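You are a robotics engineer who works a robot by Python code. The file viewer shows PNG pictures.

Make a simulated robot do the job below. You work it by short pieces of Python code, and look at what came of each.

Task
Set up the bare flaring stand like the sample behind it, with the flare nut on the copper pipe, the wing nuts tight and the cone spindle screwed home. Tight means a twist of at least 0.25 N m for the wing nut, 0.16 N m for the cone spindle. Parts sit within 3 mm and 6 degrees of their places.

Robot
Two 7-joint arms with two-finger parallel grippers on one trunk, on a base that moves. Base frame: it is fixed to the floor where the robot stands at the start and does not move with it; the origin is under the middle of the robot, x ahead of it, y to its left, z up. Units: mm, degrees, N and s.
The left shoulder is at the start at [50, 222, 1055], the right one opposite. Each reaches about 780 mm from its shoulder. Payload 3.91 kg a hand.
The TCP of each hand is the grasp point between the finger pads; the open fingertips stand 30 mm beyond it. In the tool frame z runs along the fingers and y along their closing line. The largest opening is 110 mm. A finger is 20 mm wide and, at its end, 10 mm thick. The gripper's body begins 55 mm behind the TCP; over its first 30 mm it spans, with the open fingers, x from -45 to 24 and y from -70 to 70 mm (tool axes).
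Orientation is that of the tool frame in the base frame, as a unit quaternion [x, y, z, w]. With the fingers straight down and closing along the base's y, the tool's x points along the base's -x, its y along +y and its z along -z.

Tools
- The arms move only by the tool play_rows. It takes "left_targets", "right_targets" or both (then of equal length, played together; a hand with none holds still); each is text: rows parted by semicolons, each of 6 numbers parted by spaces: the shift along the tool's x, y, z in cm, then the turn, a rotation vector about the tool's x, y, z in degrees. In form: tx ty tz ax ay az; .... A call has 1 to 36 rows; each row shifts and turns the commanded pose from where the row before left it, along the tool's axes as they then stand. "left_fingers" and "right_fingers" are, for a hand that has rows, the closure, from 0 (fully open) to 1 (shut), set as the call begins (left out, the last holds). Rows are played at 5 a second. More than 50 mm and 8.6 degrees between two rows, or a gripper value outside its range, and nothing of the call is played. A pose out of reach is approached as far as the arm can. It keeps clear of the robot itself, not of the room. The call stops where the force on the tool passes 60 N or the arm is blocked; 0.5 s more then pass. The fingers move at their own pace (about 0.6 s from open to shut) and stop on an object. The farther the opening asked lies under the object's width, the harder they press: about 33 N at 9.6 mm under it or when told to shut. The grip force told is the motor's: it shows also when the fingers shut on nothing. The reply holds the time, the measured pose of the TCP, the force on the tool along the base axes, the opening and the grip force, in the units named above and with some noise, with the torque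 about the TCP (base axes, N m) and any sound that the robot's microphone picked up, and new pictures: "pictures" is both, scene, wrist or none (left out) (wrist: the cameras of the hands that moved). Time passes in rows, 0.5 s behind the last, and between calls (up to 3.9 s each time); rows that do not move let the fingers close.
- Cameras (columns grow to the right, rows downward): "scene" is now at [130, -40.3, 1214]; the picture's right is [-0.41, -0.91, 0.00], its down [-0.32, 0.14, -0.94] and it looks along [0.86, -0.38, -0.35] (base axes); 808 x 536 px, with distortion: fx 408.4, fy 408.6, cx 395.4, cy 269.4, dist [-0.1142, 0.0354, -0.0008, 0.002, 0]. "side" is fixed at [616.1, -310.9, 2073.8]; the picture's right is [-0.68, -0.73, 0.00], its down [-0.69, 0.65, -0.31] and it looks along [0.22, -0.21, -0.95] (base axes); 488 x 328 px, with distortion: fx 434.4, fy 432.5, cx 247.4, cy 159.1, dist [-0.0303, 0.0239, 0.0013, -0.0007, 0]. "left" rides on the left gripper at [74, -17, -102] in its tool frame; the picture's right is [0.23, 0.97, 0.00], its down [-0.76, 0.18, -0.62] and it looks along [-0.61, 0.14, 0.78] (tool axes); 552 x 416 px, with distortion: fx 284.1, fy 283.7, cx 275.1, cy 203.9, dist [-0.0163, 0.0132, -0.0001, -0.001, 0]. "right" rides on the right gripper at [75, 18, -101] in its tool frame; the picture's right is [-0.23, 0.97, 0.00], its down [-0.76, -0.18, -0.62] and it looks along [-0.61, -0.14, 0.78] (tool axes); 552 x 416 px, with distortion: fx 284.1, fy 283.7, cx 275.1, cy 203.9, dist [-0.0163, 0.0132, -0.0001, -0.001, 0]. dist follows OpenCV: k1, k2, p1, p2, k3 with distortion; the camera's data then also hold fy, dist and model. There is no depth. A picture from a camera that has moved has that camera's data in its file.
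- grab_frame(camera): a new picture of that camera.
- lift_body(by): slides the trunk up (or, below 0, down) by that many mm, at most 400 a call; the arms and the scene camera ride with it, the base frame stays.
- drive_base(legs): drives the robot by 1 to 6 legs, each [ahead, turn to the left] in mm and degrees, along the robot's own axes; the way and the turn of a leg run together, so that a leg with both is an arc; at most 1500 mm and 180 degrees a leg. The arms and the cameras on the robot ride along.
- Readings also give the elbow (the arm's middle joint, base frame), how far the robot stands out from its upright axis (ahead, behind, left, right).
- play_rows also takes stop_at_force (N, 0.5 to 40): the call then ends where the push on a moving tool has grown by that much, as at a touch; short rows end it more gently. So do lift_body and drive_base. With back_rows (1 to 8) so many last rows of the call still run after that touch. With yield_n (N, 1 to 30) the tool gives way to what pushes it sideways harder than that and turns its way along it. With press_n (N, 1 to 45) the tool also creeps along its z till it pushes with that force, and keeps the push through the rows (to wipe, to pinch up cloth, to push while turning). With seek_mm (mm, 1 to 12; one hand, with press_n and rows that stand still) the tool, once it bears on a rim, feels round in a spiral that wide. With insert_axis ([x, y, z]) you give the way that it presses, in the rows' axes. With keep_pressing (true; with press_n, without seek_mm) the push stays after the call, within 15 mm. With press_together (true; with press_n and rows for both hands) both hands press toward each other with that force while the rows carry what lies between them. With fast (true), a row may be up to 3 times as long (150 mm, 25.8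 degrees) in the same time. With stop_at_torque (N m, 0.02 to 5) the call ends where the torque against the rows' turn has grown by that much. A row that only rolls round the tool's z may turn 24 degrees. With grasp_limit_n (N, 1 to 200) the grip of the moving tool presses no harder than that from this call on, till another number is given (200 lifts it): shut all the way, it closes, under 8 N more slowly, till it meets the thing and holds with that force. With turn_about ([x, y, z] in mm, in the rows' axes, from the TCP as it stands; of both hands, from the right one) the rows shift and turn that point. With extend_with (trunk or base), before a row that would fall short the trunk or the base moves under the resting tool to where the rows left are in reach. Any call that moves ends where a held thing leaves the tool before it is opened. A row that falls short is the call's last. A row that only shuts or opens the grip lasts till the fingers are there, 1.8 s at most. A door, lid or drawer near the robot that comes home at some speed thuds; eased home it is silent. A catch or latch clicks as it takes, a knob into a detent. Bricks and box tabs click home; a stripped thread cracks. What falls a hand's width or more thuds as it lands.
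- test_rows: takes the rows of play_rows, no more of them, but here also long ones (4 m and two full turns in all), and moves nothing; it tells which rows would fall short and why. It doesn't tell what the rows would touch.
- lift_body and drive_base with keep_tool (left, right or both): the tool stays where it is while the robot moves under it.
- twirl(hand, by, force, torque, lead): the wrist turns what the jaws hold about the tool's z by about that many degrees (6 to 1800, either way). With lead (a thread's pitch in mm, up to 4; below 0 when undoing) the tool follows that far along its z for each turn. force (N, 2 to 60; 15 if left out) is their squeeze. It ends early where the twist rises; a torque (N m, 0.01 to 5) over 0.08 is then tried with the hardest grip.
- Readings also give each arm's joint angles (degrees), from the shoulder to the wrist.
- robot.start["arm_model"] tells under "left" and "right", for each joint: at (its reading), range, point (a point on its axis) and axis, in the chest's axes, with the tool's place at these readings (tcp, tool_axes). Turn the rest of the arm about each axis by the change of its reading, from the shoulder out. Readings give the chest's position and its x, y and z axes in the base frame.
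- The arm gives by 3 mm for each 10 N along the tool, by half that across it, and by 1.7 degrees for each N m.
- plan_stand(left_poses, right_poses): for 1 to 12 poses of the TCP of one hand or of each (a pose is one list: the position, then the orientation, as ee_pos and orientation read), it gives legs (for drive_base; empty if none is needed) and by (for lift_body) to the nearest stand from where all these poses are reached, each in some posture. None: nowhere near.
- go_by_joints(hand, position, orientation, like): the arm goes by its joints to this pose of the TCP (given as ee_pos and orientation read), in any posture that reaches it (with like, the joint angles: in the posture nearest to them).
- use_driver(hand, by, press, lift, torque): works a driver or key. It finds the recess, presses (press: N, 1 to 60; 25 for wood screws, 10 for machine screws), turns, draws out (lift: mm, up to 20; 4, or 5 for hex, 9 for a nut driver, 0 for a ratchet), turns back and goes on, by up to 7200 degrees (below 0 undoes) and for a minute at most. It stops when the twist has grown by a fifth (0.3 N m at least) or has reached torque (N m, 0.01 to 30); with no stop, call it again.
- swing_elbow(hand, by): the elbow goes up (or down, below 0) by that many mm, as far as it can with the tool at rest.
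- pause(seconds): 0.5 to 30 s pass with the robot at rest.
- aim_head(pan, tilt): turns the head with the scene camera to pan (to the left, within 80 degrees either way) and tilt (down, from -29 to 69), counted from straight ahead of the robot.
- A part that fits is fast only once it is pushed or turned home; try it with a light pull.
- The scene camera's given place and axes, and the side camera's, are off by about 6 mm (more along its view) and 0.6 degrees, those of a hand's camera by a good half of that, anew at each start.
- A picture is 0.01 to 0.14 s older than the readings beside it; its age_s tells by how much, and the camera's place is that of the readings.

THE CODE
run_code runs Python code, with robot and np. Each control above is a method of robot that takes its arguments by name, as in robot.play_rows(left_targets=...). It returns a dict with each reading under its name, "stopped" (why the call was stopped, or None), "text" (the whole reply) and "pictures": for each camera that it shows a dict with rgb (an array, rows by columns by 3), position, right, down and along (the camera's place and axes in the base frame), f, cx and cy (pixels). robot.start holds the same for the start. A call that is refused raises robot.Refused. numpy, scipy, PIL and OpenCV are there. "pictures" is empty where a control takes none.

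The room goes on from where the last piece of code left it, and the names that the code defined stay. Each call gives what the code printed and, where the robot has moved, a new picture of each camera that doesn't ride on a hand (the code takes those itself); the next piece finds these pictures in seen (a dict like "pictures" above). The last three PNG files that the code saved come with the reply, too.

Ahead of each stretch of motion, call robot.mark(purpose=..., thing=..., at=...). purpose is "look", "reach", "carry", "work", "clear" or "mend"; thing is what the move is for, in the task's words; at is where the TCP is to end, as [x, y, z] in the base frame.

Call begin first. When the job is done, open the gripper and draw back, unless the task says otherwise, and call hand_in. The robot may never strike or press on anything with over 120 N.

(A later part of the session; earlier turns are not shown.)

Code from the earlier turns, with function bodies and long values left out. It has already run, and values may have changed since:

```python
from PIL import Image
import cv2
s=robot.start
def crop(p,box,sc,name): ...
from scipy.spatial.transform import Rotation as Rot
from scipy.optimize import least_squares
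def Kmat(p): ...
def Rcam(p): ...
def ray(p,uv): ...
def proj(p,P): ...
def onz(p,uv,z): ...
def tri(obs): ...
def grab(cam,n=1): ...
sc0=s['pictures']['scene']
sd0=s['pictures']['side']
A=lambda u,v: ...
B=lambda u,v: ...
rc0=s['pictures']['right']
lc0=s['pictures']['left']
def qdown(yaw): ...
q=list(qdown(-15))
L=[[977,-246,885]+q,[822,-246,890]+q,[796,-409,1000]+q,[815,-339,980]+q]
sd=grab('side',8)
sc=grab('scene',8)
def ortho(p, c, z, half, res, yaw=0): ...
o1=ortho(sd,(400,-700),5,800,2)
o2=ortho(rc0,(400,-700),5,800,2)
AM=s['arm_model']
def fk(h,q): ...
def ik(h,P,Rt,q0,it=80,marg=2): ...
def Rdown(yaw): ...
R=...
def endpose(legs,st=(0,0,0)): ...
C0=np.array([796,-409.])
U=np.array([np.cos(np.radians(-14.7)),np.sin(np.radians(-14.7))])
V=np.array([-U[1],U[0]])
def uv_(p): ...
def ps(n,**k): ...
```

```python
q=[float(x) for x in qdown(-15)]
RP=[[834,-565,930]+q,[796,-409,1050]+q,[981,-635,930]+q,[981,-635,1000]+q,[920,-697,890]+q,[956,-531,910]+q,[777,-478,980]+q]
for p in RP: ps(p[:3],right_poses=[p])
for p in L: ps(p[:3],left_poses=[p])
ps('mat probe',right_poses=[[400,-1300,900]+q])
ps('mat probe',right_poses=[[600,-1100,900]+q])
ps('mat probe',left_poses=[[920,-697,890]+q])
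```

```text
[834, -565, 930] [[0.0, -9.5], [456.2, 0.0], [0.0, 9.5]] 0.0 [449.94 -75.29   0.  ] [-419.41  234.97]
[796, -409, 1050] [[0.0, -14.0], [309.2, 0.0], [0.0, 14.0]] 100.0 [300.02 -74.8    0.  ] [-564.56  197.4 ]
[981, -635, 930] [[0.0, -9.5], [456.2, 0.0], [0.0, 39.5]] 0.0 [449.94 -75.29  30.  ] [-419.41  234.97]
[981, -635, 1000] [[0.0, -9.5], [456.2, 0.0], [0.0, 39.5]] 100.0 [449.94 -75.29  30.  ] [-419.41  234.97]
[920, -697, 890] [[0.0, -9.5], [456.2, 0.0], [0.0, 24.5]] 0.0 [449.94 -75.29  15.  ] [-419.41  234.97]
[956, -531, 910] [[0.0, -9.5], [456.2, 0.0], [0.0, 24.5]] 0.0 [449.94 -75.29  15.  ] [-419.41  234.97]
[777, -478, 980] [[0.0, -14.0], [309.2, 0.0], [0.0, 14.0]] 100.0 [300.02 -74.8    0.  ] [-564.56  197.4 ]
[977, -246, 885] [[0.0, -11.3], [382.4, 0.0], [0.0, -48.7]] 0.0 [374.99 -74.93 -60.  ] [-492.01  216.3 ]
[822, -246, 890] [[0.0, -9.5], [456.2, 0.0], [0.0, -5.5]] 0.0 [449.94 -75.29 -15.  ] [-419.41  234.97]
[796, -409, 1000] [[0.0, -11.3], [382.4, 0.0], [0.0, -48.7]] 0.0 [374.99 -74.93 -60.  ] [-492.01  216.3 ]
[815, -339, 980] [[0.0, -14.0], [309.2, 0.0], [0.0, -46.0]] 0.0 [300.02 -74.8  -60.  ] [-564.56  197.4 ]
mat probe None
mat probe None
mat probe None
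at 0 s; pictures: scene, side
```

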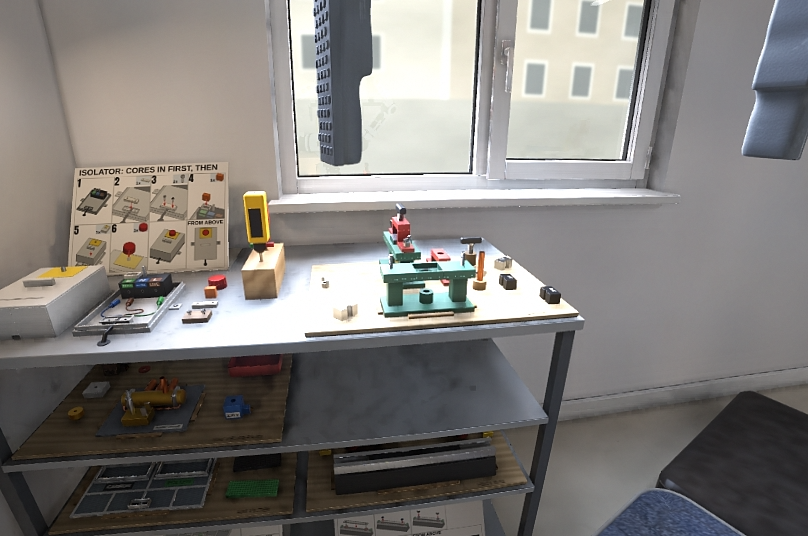

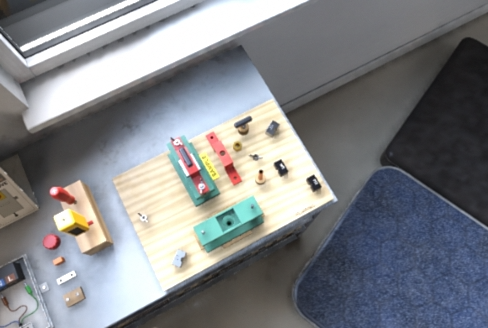

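```python
import time
def Rz(a): return Rot.from_euler('z',a,degrees=True).as_matrix()
def tochest(P,Rt,base,cz):
    Rb=Rz(base[2]);return Rb.T@(np.array(P,float)-[base[0],base[1],cz]),Rb.T@Rt
print(onz(sd,B(795,330),872),onz(sd,B(905,402),865))
for n,a,b,z in [('dieL',(425,1050),(465,962),874),('dieR',(985,268),(1028,196),874),('yoke',(780,526),(641,286),858),('wingL',(255,790),(198,740),870),('wingR',(868,390),(943,405),870),('spindle',(780,215),(880,165),922)]:
    d=onz(sd,B(*b),z)-onz(sd,B(*a),z);print(n,np.linalg.norm(d),np.degrees(np.arctan2(d[1],d[0])))
poses={'pipe':([834,-565,955],-45),'stand':([796,-409,970],-45),'standhi':([796,-409,1090],-45),'spindle':([981,-635,940],-45),'spindlehi':([981,-635,1020],-45),'dieR':([920,-697,895],-45),'dieL':([822,-246,895],-45),'wingL':([977,-246,885],-45),'studL':([815,-339,990],-45)}
t=time.time()
for th in (0,8):
  for cz in (1055,1150):
    print(th,cz)
    for n,(P,y) in poses.items():
        qq,e,pts=ik('right',*tochest(P,Rdown(y),(462,-103,th),cz),AM['right']['at'])
        print('  ',n,qq.round(0),round(e,1),(Rz(th)@pts[3]+[462,-103,cz]).round(0))
print(time.time()-t)
```

```text
[ 953.62 -586.51  872.  ] [ 891.23 -601.75  865.  ]
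dieL 42.367375268121364 -65.72052716083249
dieR 44.45048695231322 -72.92730888911949
yoke 143.2059627518045 -13.753343761732705
wingL 36.87320602225877 7.061496614387016
wingR 37.275114094915594 -145.1916811842979
spindle 54.38178732926861 -104.64543860329853
0 1055
   pipe [  -8.  125.   -5.   99.  -56.   73. -131.] 0.0 [ 555. -570. 1221.]
   stand [  -6.  145.    2.  123.  -42.   59. -112.] 0.1 [ 556. -496. 1296.]
   standhi [   3.  145.   10.  109.  -34.   82. -116.] 0.1 [ 521. -493. 1301.]
   spindle [ -60.  139.   19.   38.  -37.   82. -157.] 0.1 [ 719. -516. 1153.]
   spindlehi [ -60.  144.   18.   21.  -34.   96. -162.] 0.1 [ 733. -495. 1161.]
   dieR [ -56.  126.   19.   47.  -47.   76. -160.] 0.1 [ 670. -564. 1140.]
   dieL [-50. 145.  50. 121. -67.  63. -66.] 0.2 [ 713. -483. 1208.]
   wingL [-64. 145.  58.  93. -69.  70. -86.] 44.8 [ 745. -482. 1157.]
   studL [-15. 145.  22. 120. -42.  65. -98.] 0.0 [ 595. -490. 1290.]
0 1150
   pipe [ -19.  115.   -2.  102.  -69.   64. -124.] 0.2 [ 572. -595. 1263.]
   stand [ -21.  144.   -0.  127.  -55.   42. -103.] 0.0 [ 617. -501. 1367.]
   standhi [  -3.  145.    3.  121.  -40.   64. -113.] 0.0 [ 545. -495. 1393.]
   spindle [ -64.  143.    0.   47.  -17.   64. -162.] 8.5 [ 735. -504. 1236.]
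   spindlehi [ -61.  138.   20.   39.  -37.   80. -156.] 0.1 [ 719. -519. 1243.]
   dieR [ -64.  132.    0.   51.  -22.   58. -168.] 8.7 [ 701. -546. 1220.]
   dieL [-64. 145.  47. 122. -85.  55. -58.] 8.8 [ 745. -484. 1248.]
   wingL [-64. 145.  45.  99. -71.  53. -85.] 75.9 [ 745. -484. 1248.]
   studL [-28. 145.  19. 125. -56.  49. -89.] 0.1 [ 646. -491. 1359.]
8 1055
   pipe [  20.  119.  -28.  104.  -64.   79. -128.] 0.1 [ 549. -582. 1189.]
   stand [   9.  139.  -12.  129.  -48.   63. -108.] 0.1 [ 554. -514. 1278.]
   standhi [  16.  145.   -3.  114.  -35.   84. -116.] 0.2 [ 520. -493. 1294.]
   spindle [ -45.  125.   14.   50.  -48.   81. -152.] 0.1 [ 712. -536. 1164.]
   spindlehi [ -42.  131.   12.   40.  -43.   91. -157.] 0.0 [ 719. -516. 1189.]
   dieR [ -38.  109.   16.   55.  -65.   81. -155.] 0.0 [ 658. -583. 1124.]
   dieL [-34. 145.  30. 129. -61.  52. -67.] 0.1 [ 716. -456. 1253.]
   wingL [-60. 145.  49.  91. -64.  69. -85.] 0.2 [ 787. -442. 1171.]
   studL [  -2.  145.    6.  126.  -40.   63. -100.] 0.0 [ 593. -480. 1299.]
8 1150
   pipe [  20.  111.  -38.  106.  -75.   69. -124.] 0.0 [ 564. -599. 1243.]
   stand [ -5. 132. -15. 133. -66.  49. -97.] 0.0 [ 611. -532. 1344.]
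   standhi [  11.  141.  -10.  126.  -44.   67. -111.] 0.0 [ 543. -509. 1378.]
   spindle [ -58.  121.   20.   53.  -50.   70. -151.] 0.3 [ 721. -546. 1217.]
   spindlehi [ -47.  124.   15.   51.  -49.   79. -152.] 0.2 [ 712. -539. 1253.]
   dieR [  34.   70.  -18.   54. -113.   94. -155.] 0.1 [ 656. -581. 1073.]
   dieL [-53. 145.  31. 127. -84.  45. -53.] 0.0 [ 773. -448. 1286.]
   wingL [-64. 145.  39.  95. -68.  53. -83.] 25.8 [ 795. -443. 1246.]
   studL [-16. 145.   2. 132. -54.  44. -91.] 0.0 [ 653. -472. 1379.]
0.15706110000610352
at 0 s; pictures: none, as the robot has not moved
```

```python
f=lambda x:endpose([[x[0],-x[1]],[x[0],x[1]+10]])[:2]-[461,-101]
x=least_squares(f,[240,30]).x;legs=[[round(float(x[0]),1),round(float(-x[1]),1)],[round(float(x[0]),1),round(float(x[1]+10),1)]];print(legs,endpose(legs))
tcp_end=Rz(10)@np.array([228,-333,1231.])+[461,-101,0]
robot.mark(purpose='reach',thing='copper pipe',at=[float(v) for v in tcp_end])
r=robot.drive_base(legs=legs);print(r['text'])
sc1=r['pictures']['scene']
```

```text
[[239.9, -29.7], [239.9, 39.7]] [ 460.96 -101.02   10.  ]
clock: 4.1
left_ee_pos: [737.7, -74.9, 1228.2]
left_orientation: [-0.093, 0.996, -0.001, 0.0]
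left_wrist_force: [-0.5, 0.2, -0.6]
left_ft_torque: [0.06, 0.04, 0.02]
left_grip_width: 109.9
left_grip_force: 0.0
left_joint angles: [138.7, 4.7, -76.4, 72.8, -43.9, 115.2, -94.8]
left_elbow: [655.0, 166.2, 1284.8]
right_ee_pos: [743.2, -387.0, 1231.5]
right_orientation: [-0.092, 0.996, 0.0, -0.001]
right_wrist_force: [-0.9, 0.6, 0.1]
right_ft_torque: [0.01, -0.03, 0.02]
right_grip_width: 110.3
right_grip_force: 0.1
right_joint angles: [20.7, 141.6, 16.4, 95.9, -30.4, 115.2, -161.7]
right_elbow: [516.6, -504.4, 1280.9]
trunk travel left (down, up): [-297.0, 185.0]
robot x, y, heading: [459.0, -103.1, 10.4]
stands out: [324.0, 293.0, 293.0, 473.0]
chest position: [458.8, -101.9, 1055.7]
chest axes: [[0.9832, 0.1824, -0.0001], [-0.1824, 0.9832, 0.0], [0.0001, 0.0, 1.0]]
head pan, tilt: [-24.1, 20.3]
at 4 s; pictures: scene, side
```

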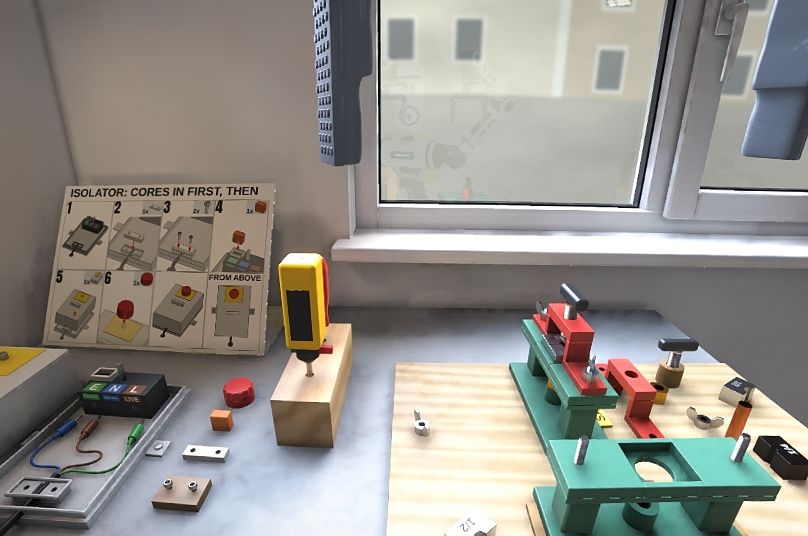

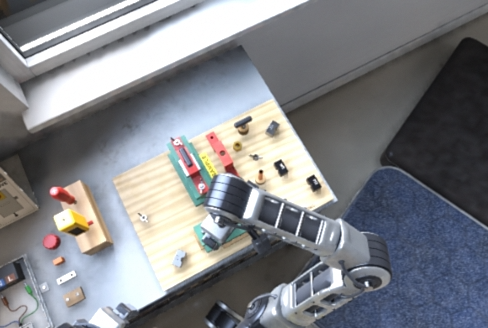

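```python
sc1=grab('scene',6)
print(np.std([q['pictures']['scene']['position'] for q in sc1['reads']],0))
robot.mark(purpose='look',thing='flaring stand',at=[float(v) for v in r['right_ee_pos']])
r=robot.aim_head(pan=-52,tilt=40);print(r['text'])
sc2=grab('scene',8); rc1=grab('right',8); lc1=grab('left',4)
print(np.std([q['pictures']['right']['position'] for q in rc1['reads']],0),np.std([q['pictures']['right']['along'] for q in rc1['reads']],0)*57.3)
print({k:v for k,v in sc2.items() if k not in('rgb','reads')})
crop(sc2,(0,0,808,536),2,'a.png');crop(rc1,(0,0,552,416),2.5,'b.png')
```

```text
[0. 0. 0.]
clock: 6.1
left_ee_pos: [737.8, -74.8, 1228.3]
left_orientation: [-0.093, 0.996, -0.001, 0.0]
left_wrist_force: [0.2, -1.0, 0.3]
left_ft_torque: [0.04, 0.01, 0.0]
left_grip_width: 109.9
left_grip_force: 0.0
left_joint angles: [138.7, 4.7, -76.4, 72.8, -43.9, 115.2, -94.8]
left_elbow: [655.0, 166.2, 1284.8]
right_ee_pos: [743.5, -386.9, 1231.6]
right_orientation: [-0.092, 0.996, 0.0, -0.001]
right_wrist_force: [0.4, 0.6, -0.4]
right_ft_torque: [-0.01, -0.04, -0.01]
right_grip_width: 110.3
right_grip_force: 0.1
right_joint angles: [20.7, 141.6, 16.4, 95.9, -30.4, 115.2, -161.7]
right_elbow: [520.3, -497.1, 1282.5]
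trunk travel left (down, up): [-297.0, 185.0]
robot x, y, heading: [459.3, -103.1, 10.4]
stands out: [323.0, 293.0, 293.0, 473.0]
chest position: [459.0, -101.9, 1055.8]
chest axes: [[0.9832, 0.1827, 0.0], [-0.1827, 0.9832, 0.0], [0.0, 0.0, 1.0]]
head pan, tilt: [-51.9, 40.0]
[0. 0. 0.] [0. 0. 0.]
{'position': array([ 565.8, -153.4, 1181.4]), 'right': array([-0.66, -0.75,  0.  ]), 'down': array([-0.48,  0.42, -0.77]), 'along': array([ 0.57, -0.51, -0.64]), 'f': 408.4, 'cx': 395.4, 'cy': 269.4, 'fy': 408.6, 'dist': array([-0.11,  0.04, -0.  ,  0.  ,  0.  ]), 'model': 'radial', 'age_s': 0.028}
at 6 s; pictures: scene, side, a.png, b.png
```

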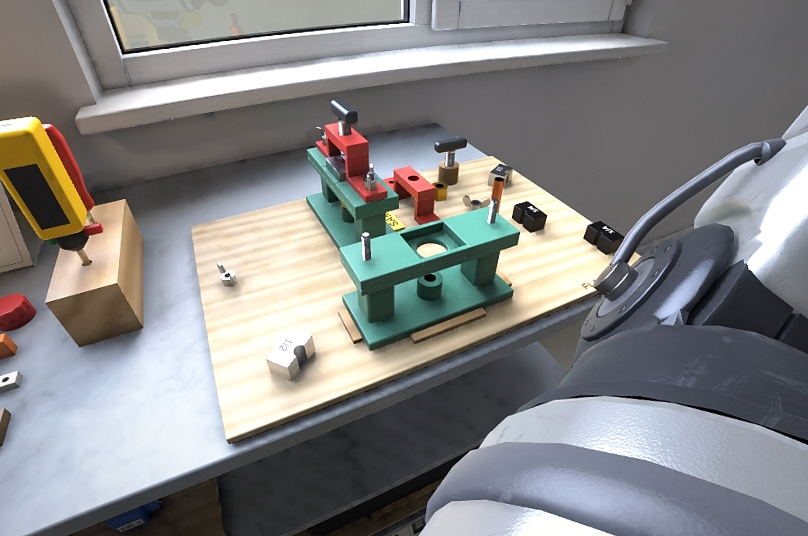

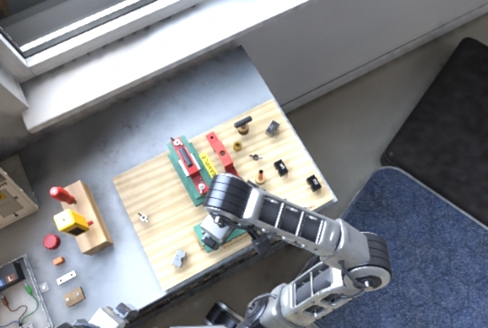

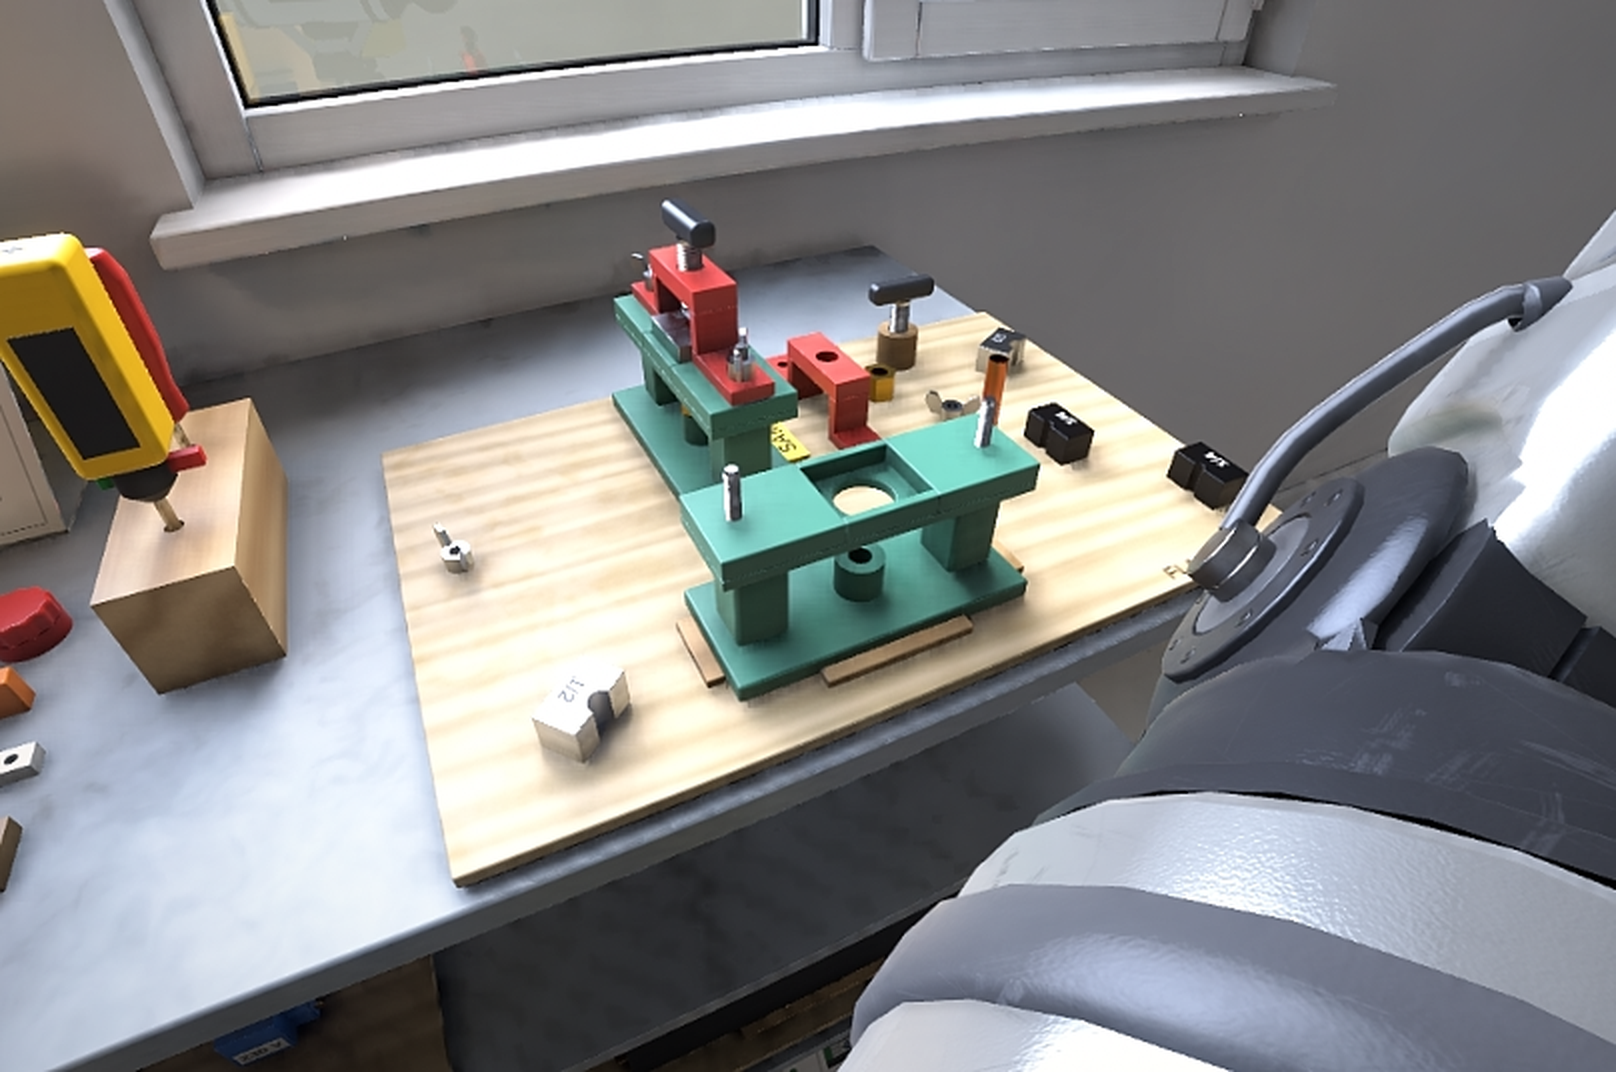

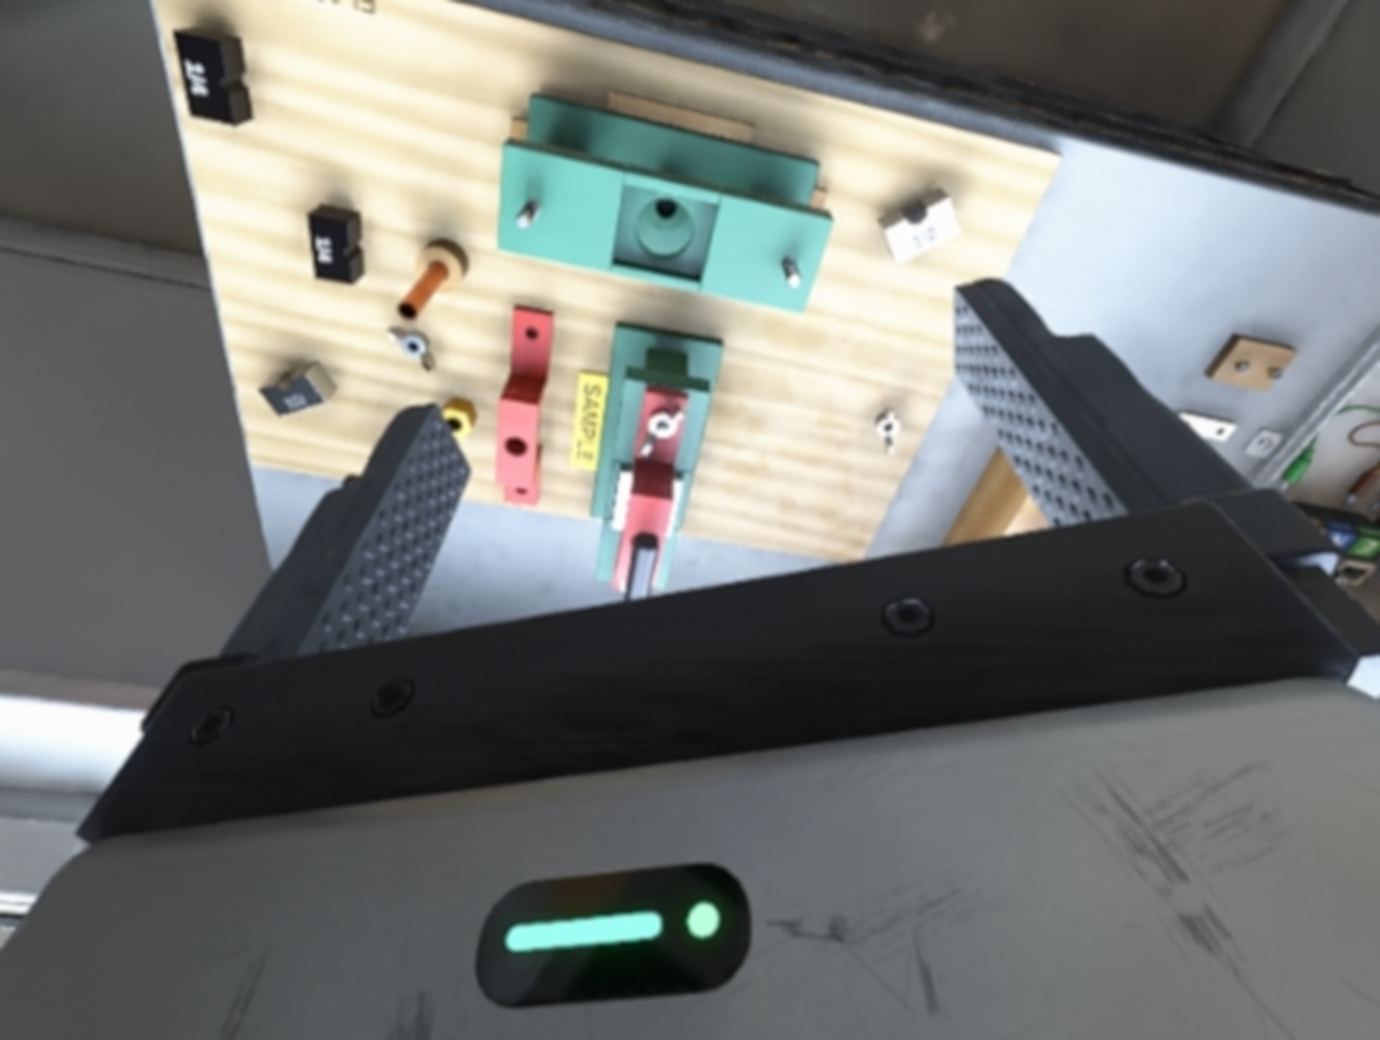

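```python
def zoom(p,box,sc,name=None,lines=(),pts=(),gamma=1.0,ticks=True):
    im=p['rgb'] if isinstance(p,dict) else p
    x0,y0,x1,y1=[int(round(b)) for b in box]
    a=np.array(Image.fromarray(im).crop((x0,y0,x1,y1)).resize((int((x1-x0)*sc),int((y1-y0)*sc)),Image.BICUBIC))
    if gamma!=1: a=(255*(a/255.)**gamma).astype(np.uint8)
    T=lambda uv:(np.atleast_2d(uv)-[x0,y0]+.5)*sc-.5
    for l in lines:
        col=(255,0,255)
        if isinstance(l,tuple): l,col=l
        cv2.polylines(a,[(T(proj(p,l))*16).round().astype(np.int32)],False,col,1,cv2.LINE_AA,4)
    for P in pts:
        u=T(proj(p,P) if len(P)==3 else P)[0];cv2.drawMarker(a,(int(round(u[0])),int(round(u[1]))),(0,255,255),cv2.MARKER_CROSS,11,1)
    if ticks:
        st=10 if sc>=5 else 20 if sc>=2.5 else 50
        for x in range(-(-x0//st)*st,x1,st):
            u=int(round(T([x,0])[0,0]));cv2.line(a,(u,0),(u,8),(0,0,255),1);cv2.putText(a,str(x),(u-13,20),0,.4,(0,80,255),1)
        for y in range(-(-y0//st)*st,y1,st):
            v=int(round(T([0,y])[0,1]));cv2.line(a,(0,v),(8,v),(0,0,255),1);cv2.putText(a,str(y),(10,v+4),0,.4,(0,80,255),1)
    if name: Image.fromarray(a).save(name)
    return a
zoom(sc2,(295,95,415,235),9,'a.png',gamma=.7)
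zoom(sc2,(380,125,560,245),8,'b.png',gamma=.8)
zoom(sc1,(500,275,680,445),7,'c.png',gamma=.7)
```

```text
at 6 s; pictures: a.png, b.png, c.png
```

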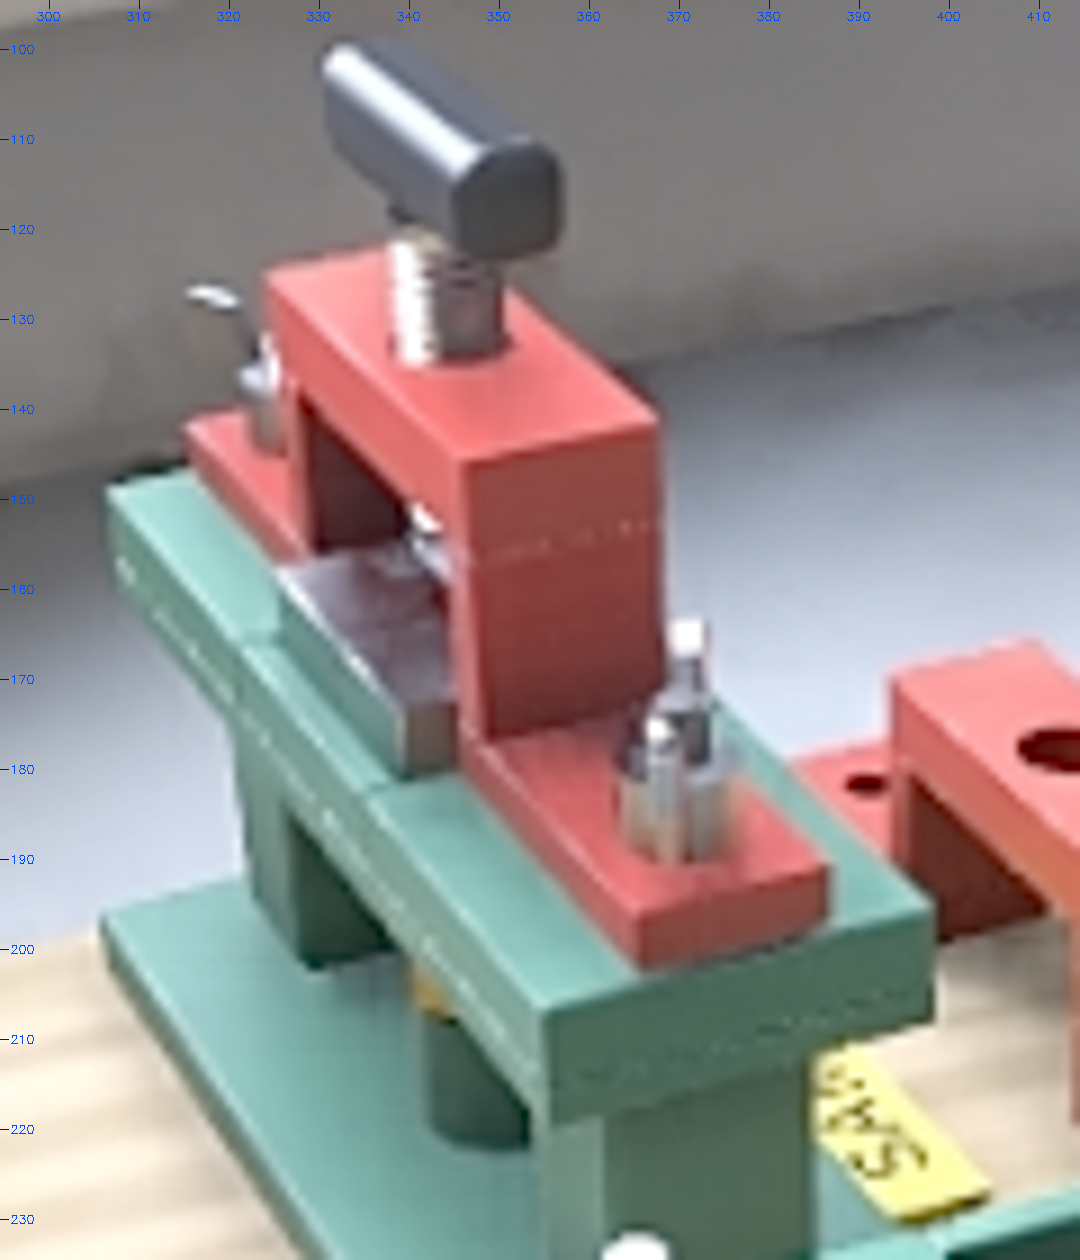

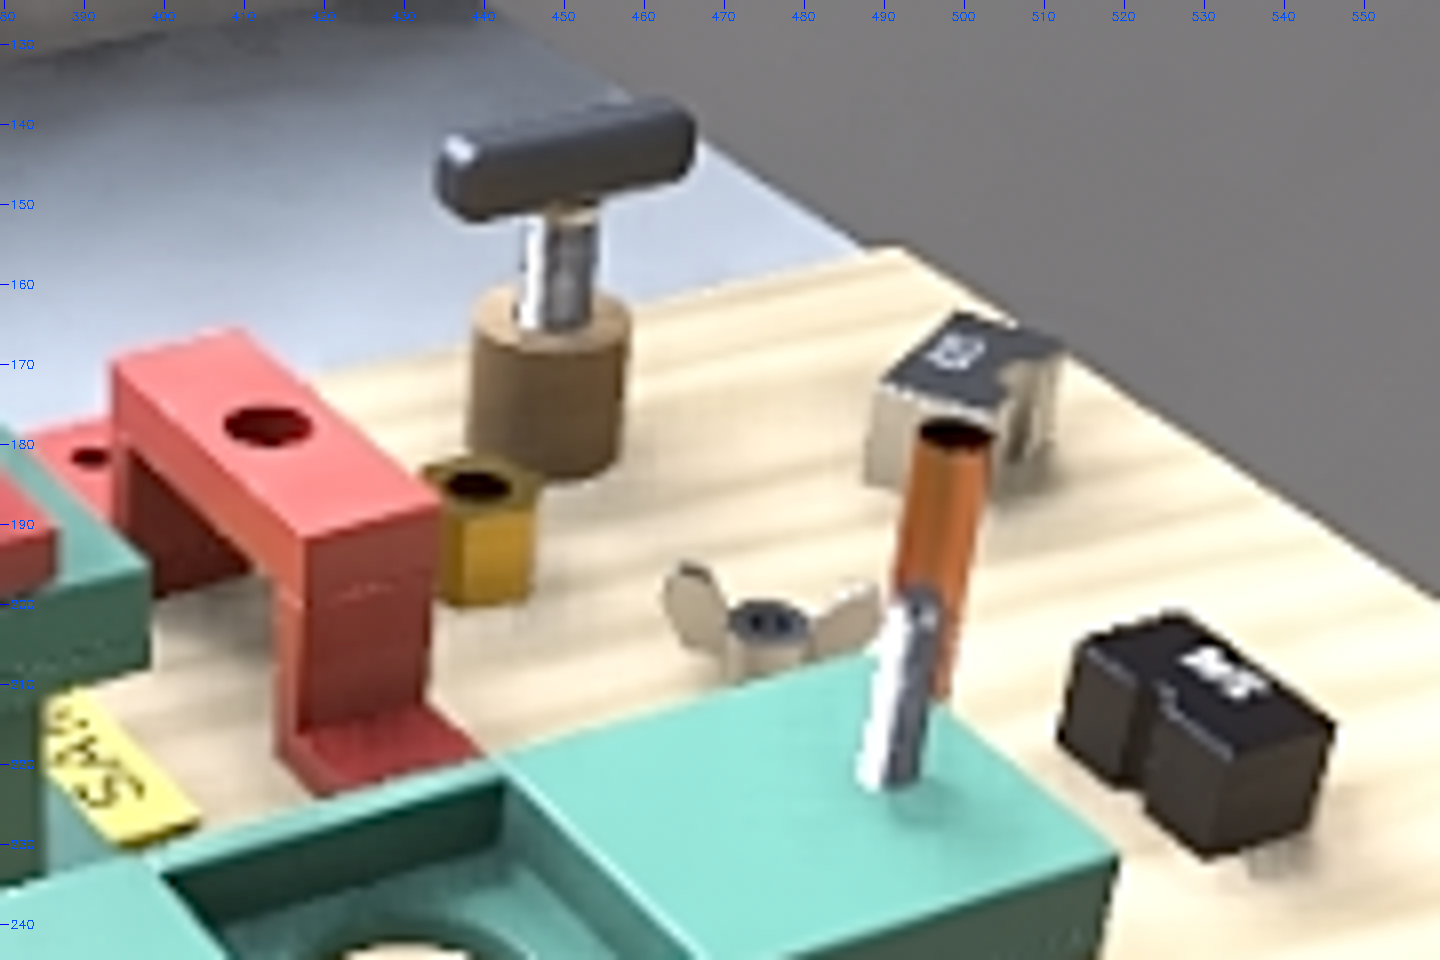

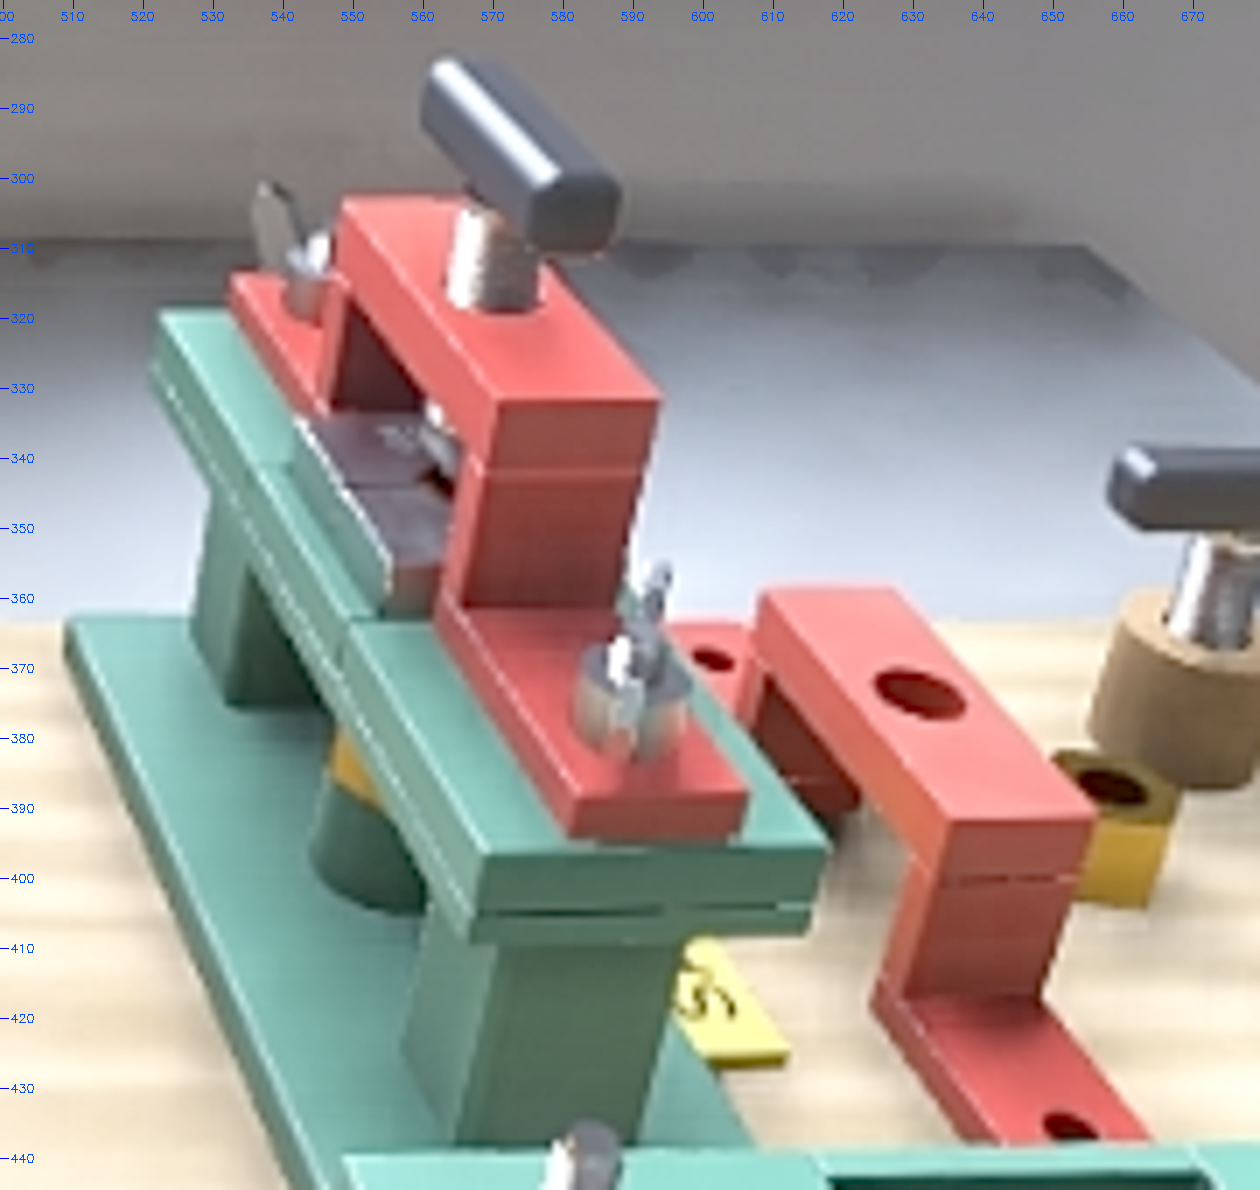

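```python
zoom(sc2,(325,170,535,360),6.5,'a.png',gamma=.8)
zoom(rc1,(140,20,350,140),7,'b.png',gamma=.9)
zoom(sc1,(290,0,400,180),5,'c.png',gamma=.7)
```

```text
at 6 s; pictures: a.png, b.png, c.png
```

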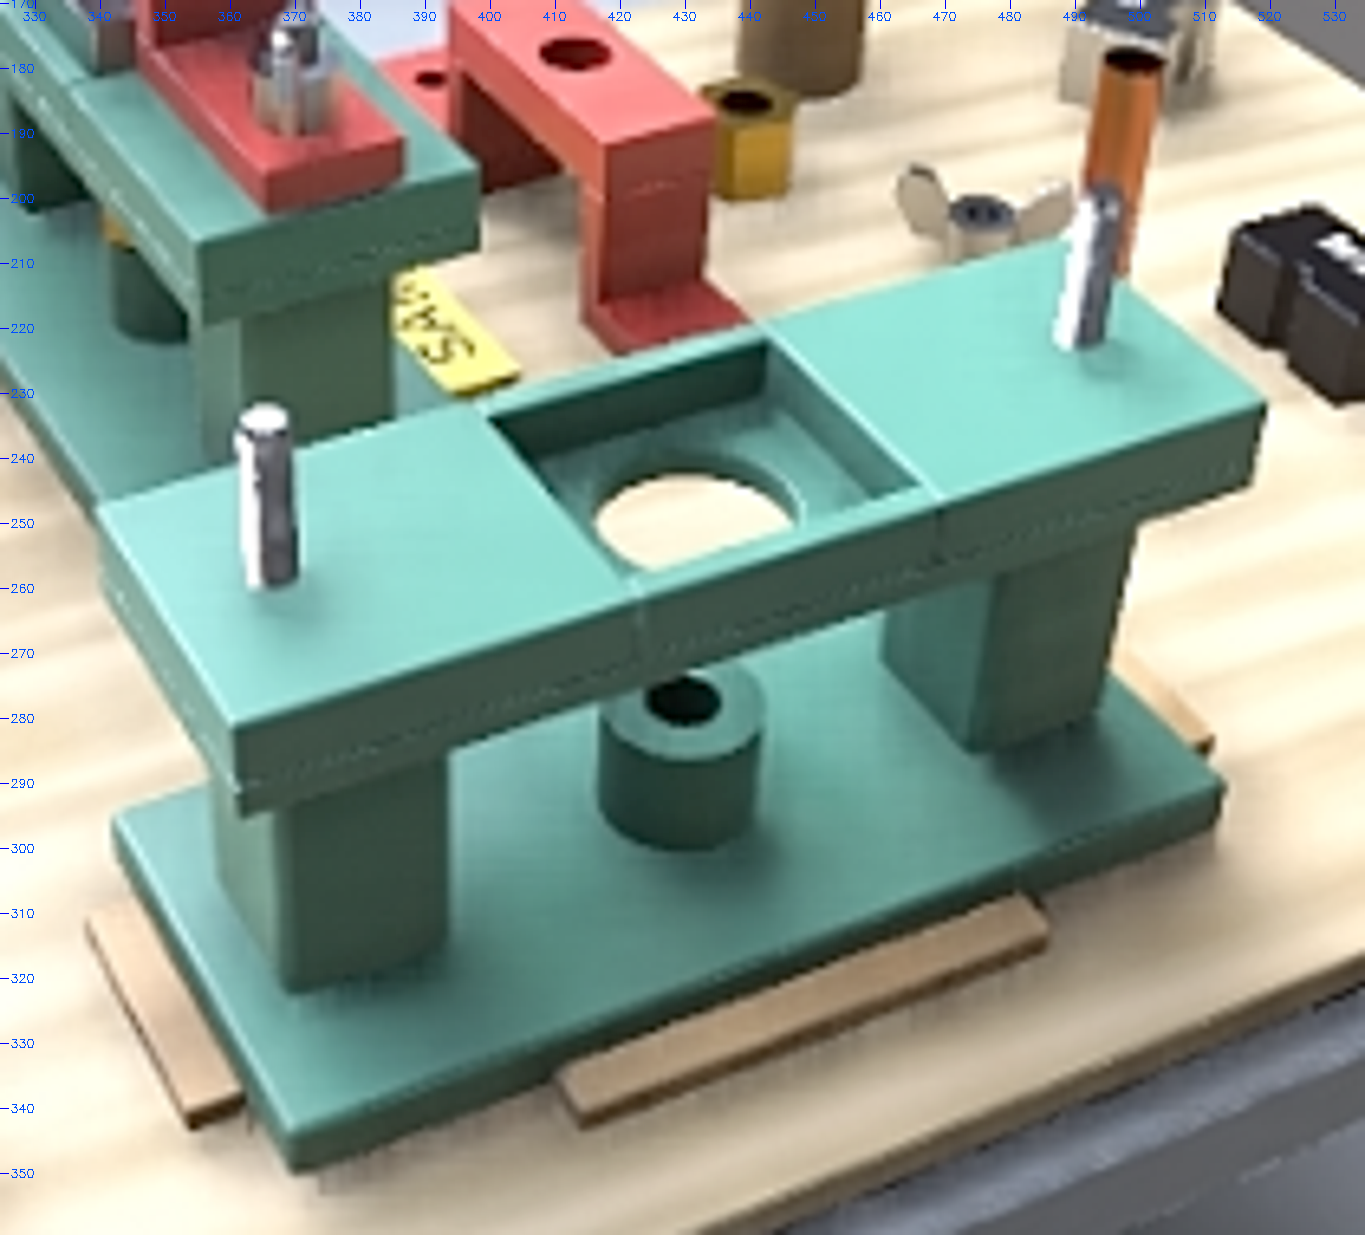

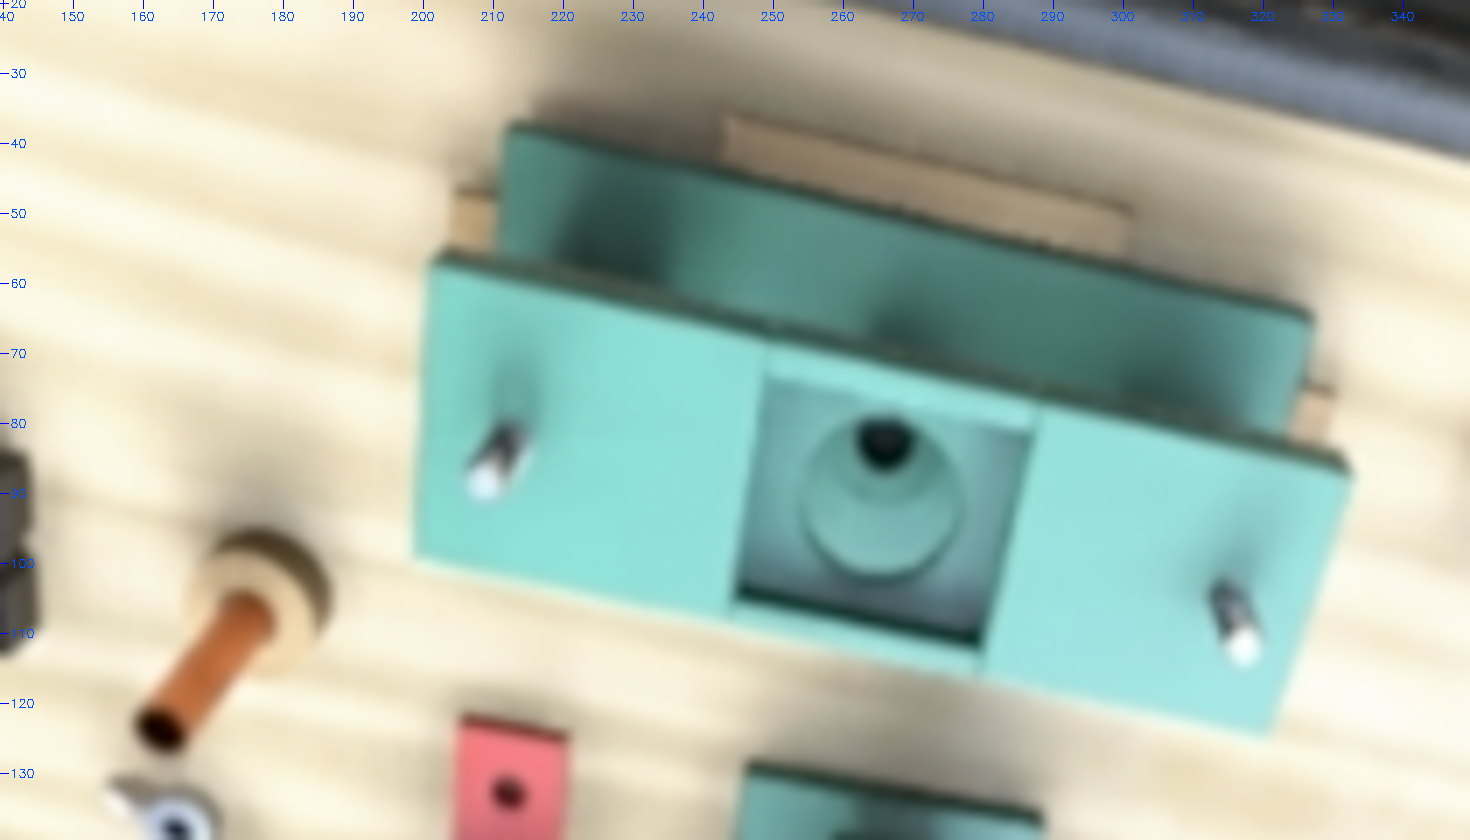

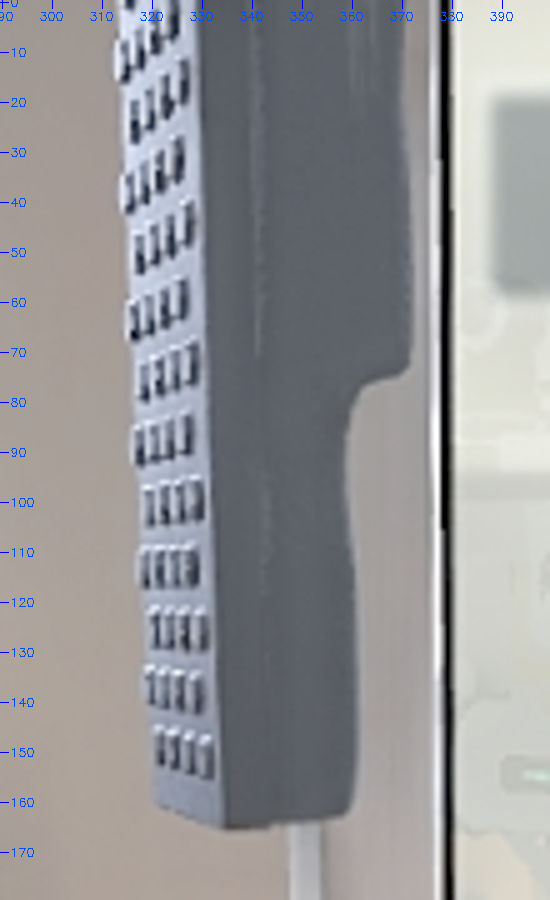

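```python
def Z(x0,y0,sc): return lambda u,v:(x0+(u+.5)/sc-.5,y0+(v+.5)/sc-.5)
a=Z(325,170,6.5);b=Z(140,20,7)
for n,p1,p2 in [('tFL',(232,727),(1353,475)),('tFR',(1266,402),(429,266)),('tBL',(97,510),(1268,738)),('pBL',(488,416),(979,650)),('pBR',(769,336),(735,598)),('pFR',(922,484),(765,375)),
  ('sock',(683,699),(885,442)),('studL',(263,417),(1243,647)),('studR',(1098,195),(485,484)),('pipe',(1133,59),(161,730))]:
    print(n,*tri([(sc2,a(*p1)),(rc1,b(*p2))]))
# pose helpers
def pose_of(r,h='right'): return np.array(r[h+'_ee_pos'],float),Rot.from_quat(r[h+'_orientation']).as_matrix()
def yaw_of(R): return np.degrees(np.arctan2(-R[1,0],-R[0,0]))
def rows_from(P0,R0,poses):
    out=[];P,R=np.array(P0,float),R0
    for Pn,Rn in poses:
        t=R.T@(np.array(Pn)-P)/10;w=Rot.from_matrix(R.T@Rn).as_rotvec(degrees=True)
        out.append(' '.join('%.4f'%v for v in np.r_[t,w]));P,R=np.array(Pn,float),Rn
    return '; '.join(out)
def path(P0,R0,way,step=35,astep=8.0,rnd=25,ease=True):
    # way: list of (position, yaw unwrapped or None); corners are rounded
    y0=YAW[0]+((yaw_of(R0)-YAW[0]+180)%360-180)
    tilt=Rot.from_matrix(R0@Rdown(y0).T).as_rotvec()
    W=[np.r_[P0,y0]]
    for P,y in way: W.append(np.r_[P,W[-1][3] if y is None else y])
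    W=np.array(W,float);D=[W[0]]
    for i in range(1,len(W)-1):
        l0=np.linalg.norm((W[i]-W[i-1])[:3])+1e-9;l1=np.linalg.norm((W[i+1]-W[i])[:3])+1e-9
        A_=W[i]+(W[i-1]-W[i])*min(.5,rnd/l0);B_=W[i]+(W[i+1]-W[i])*min(.5,rnd/l1)
        for t in np.linspace(0,1,12): D.append((1-t)**2*A_+2*t*(1-t)*W[i]+t*t*B_)
    D.append(W[-1]);D=np.array(D);d=np.diff(D,axis=0)
    c=np.r_[0,np.cumsum(np.maximum(np.linalg.norm(d[:,:3],axis=1)/step,np.abs(d[:,3])/astep))]
    n=max(1,int(np.ceil(c[-1]-1e-6)))
    w=np.ones(n)
    if ease and n>=3: w=np.r_[.5,np.ones(n-1),.5]
    ss=np.cumsum(w)/w.sum()
    out=[]
    for u in ss:
        x=np.array([np.interp(u*c[-1],c,D[:,k]) for k in range(4)])
        out.append((x[:3],Rot.from_rotvec(tilt*(1-u)).as_matrix()@Rdown(x[3])))
    return out,W[-1][3]
YAW=[10.]
last=r
P0,R0=pose_of(r)
pp,_=path(P0,R0,[([834,-565,1030],-104.7),([834,-565,950],None)])
print(len(pp));print(robot.test_rows(right_targets=rows_from(P0,R0,pp))['text'])
```

```text
tFL [ 787.81 -311.66  937.98] [3.6, 3.6]
tFR [ 741.26 -481.95  939.88] [1.1, 1.1]
tBL [ 839.44 -325.47  939.17] [3.4, 3.4]
pBL [ 817.54 -384.93  940.56] [3.2, 3.2]
pBR [ 803.66 -433.02  941.98] [2.4, 2.4]
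pFR [ 762.91 -423.44  939.62] [1.7, 1.7]
sock [ 790.18 -403.86  889.01] [2.5, 2.5]
studL [ 809.15 -335.3   967.62] [3.4, 3.4]
studR [ 772.08 -472.12  967.77] [1.8, 1.8]
pipe [ 823.2  -553.37  944.28] [1.2, 1.2]
18
every row is in reach
at 6 s; pictures: scene, side
```

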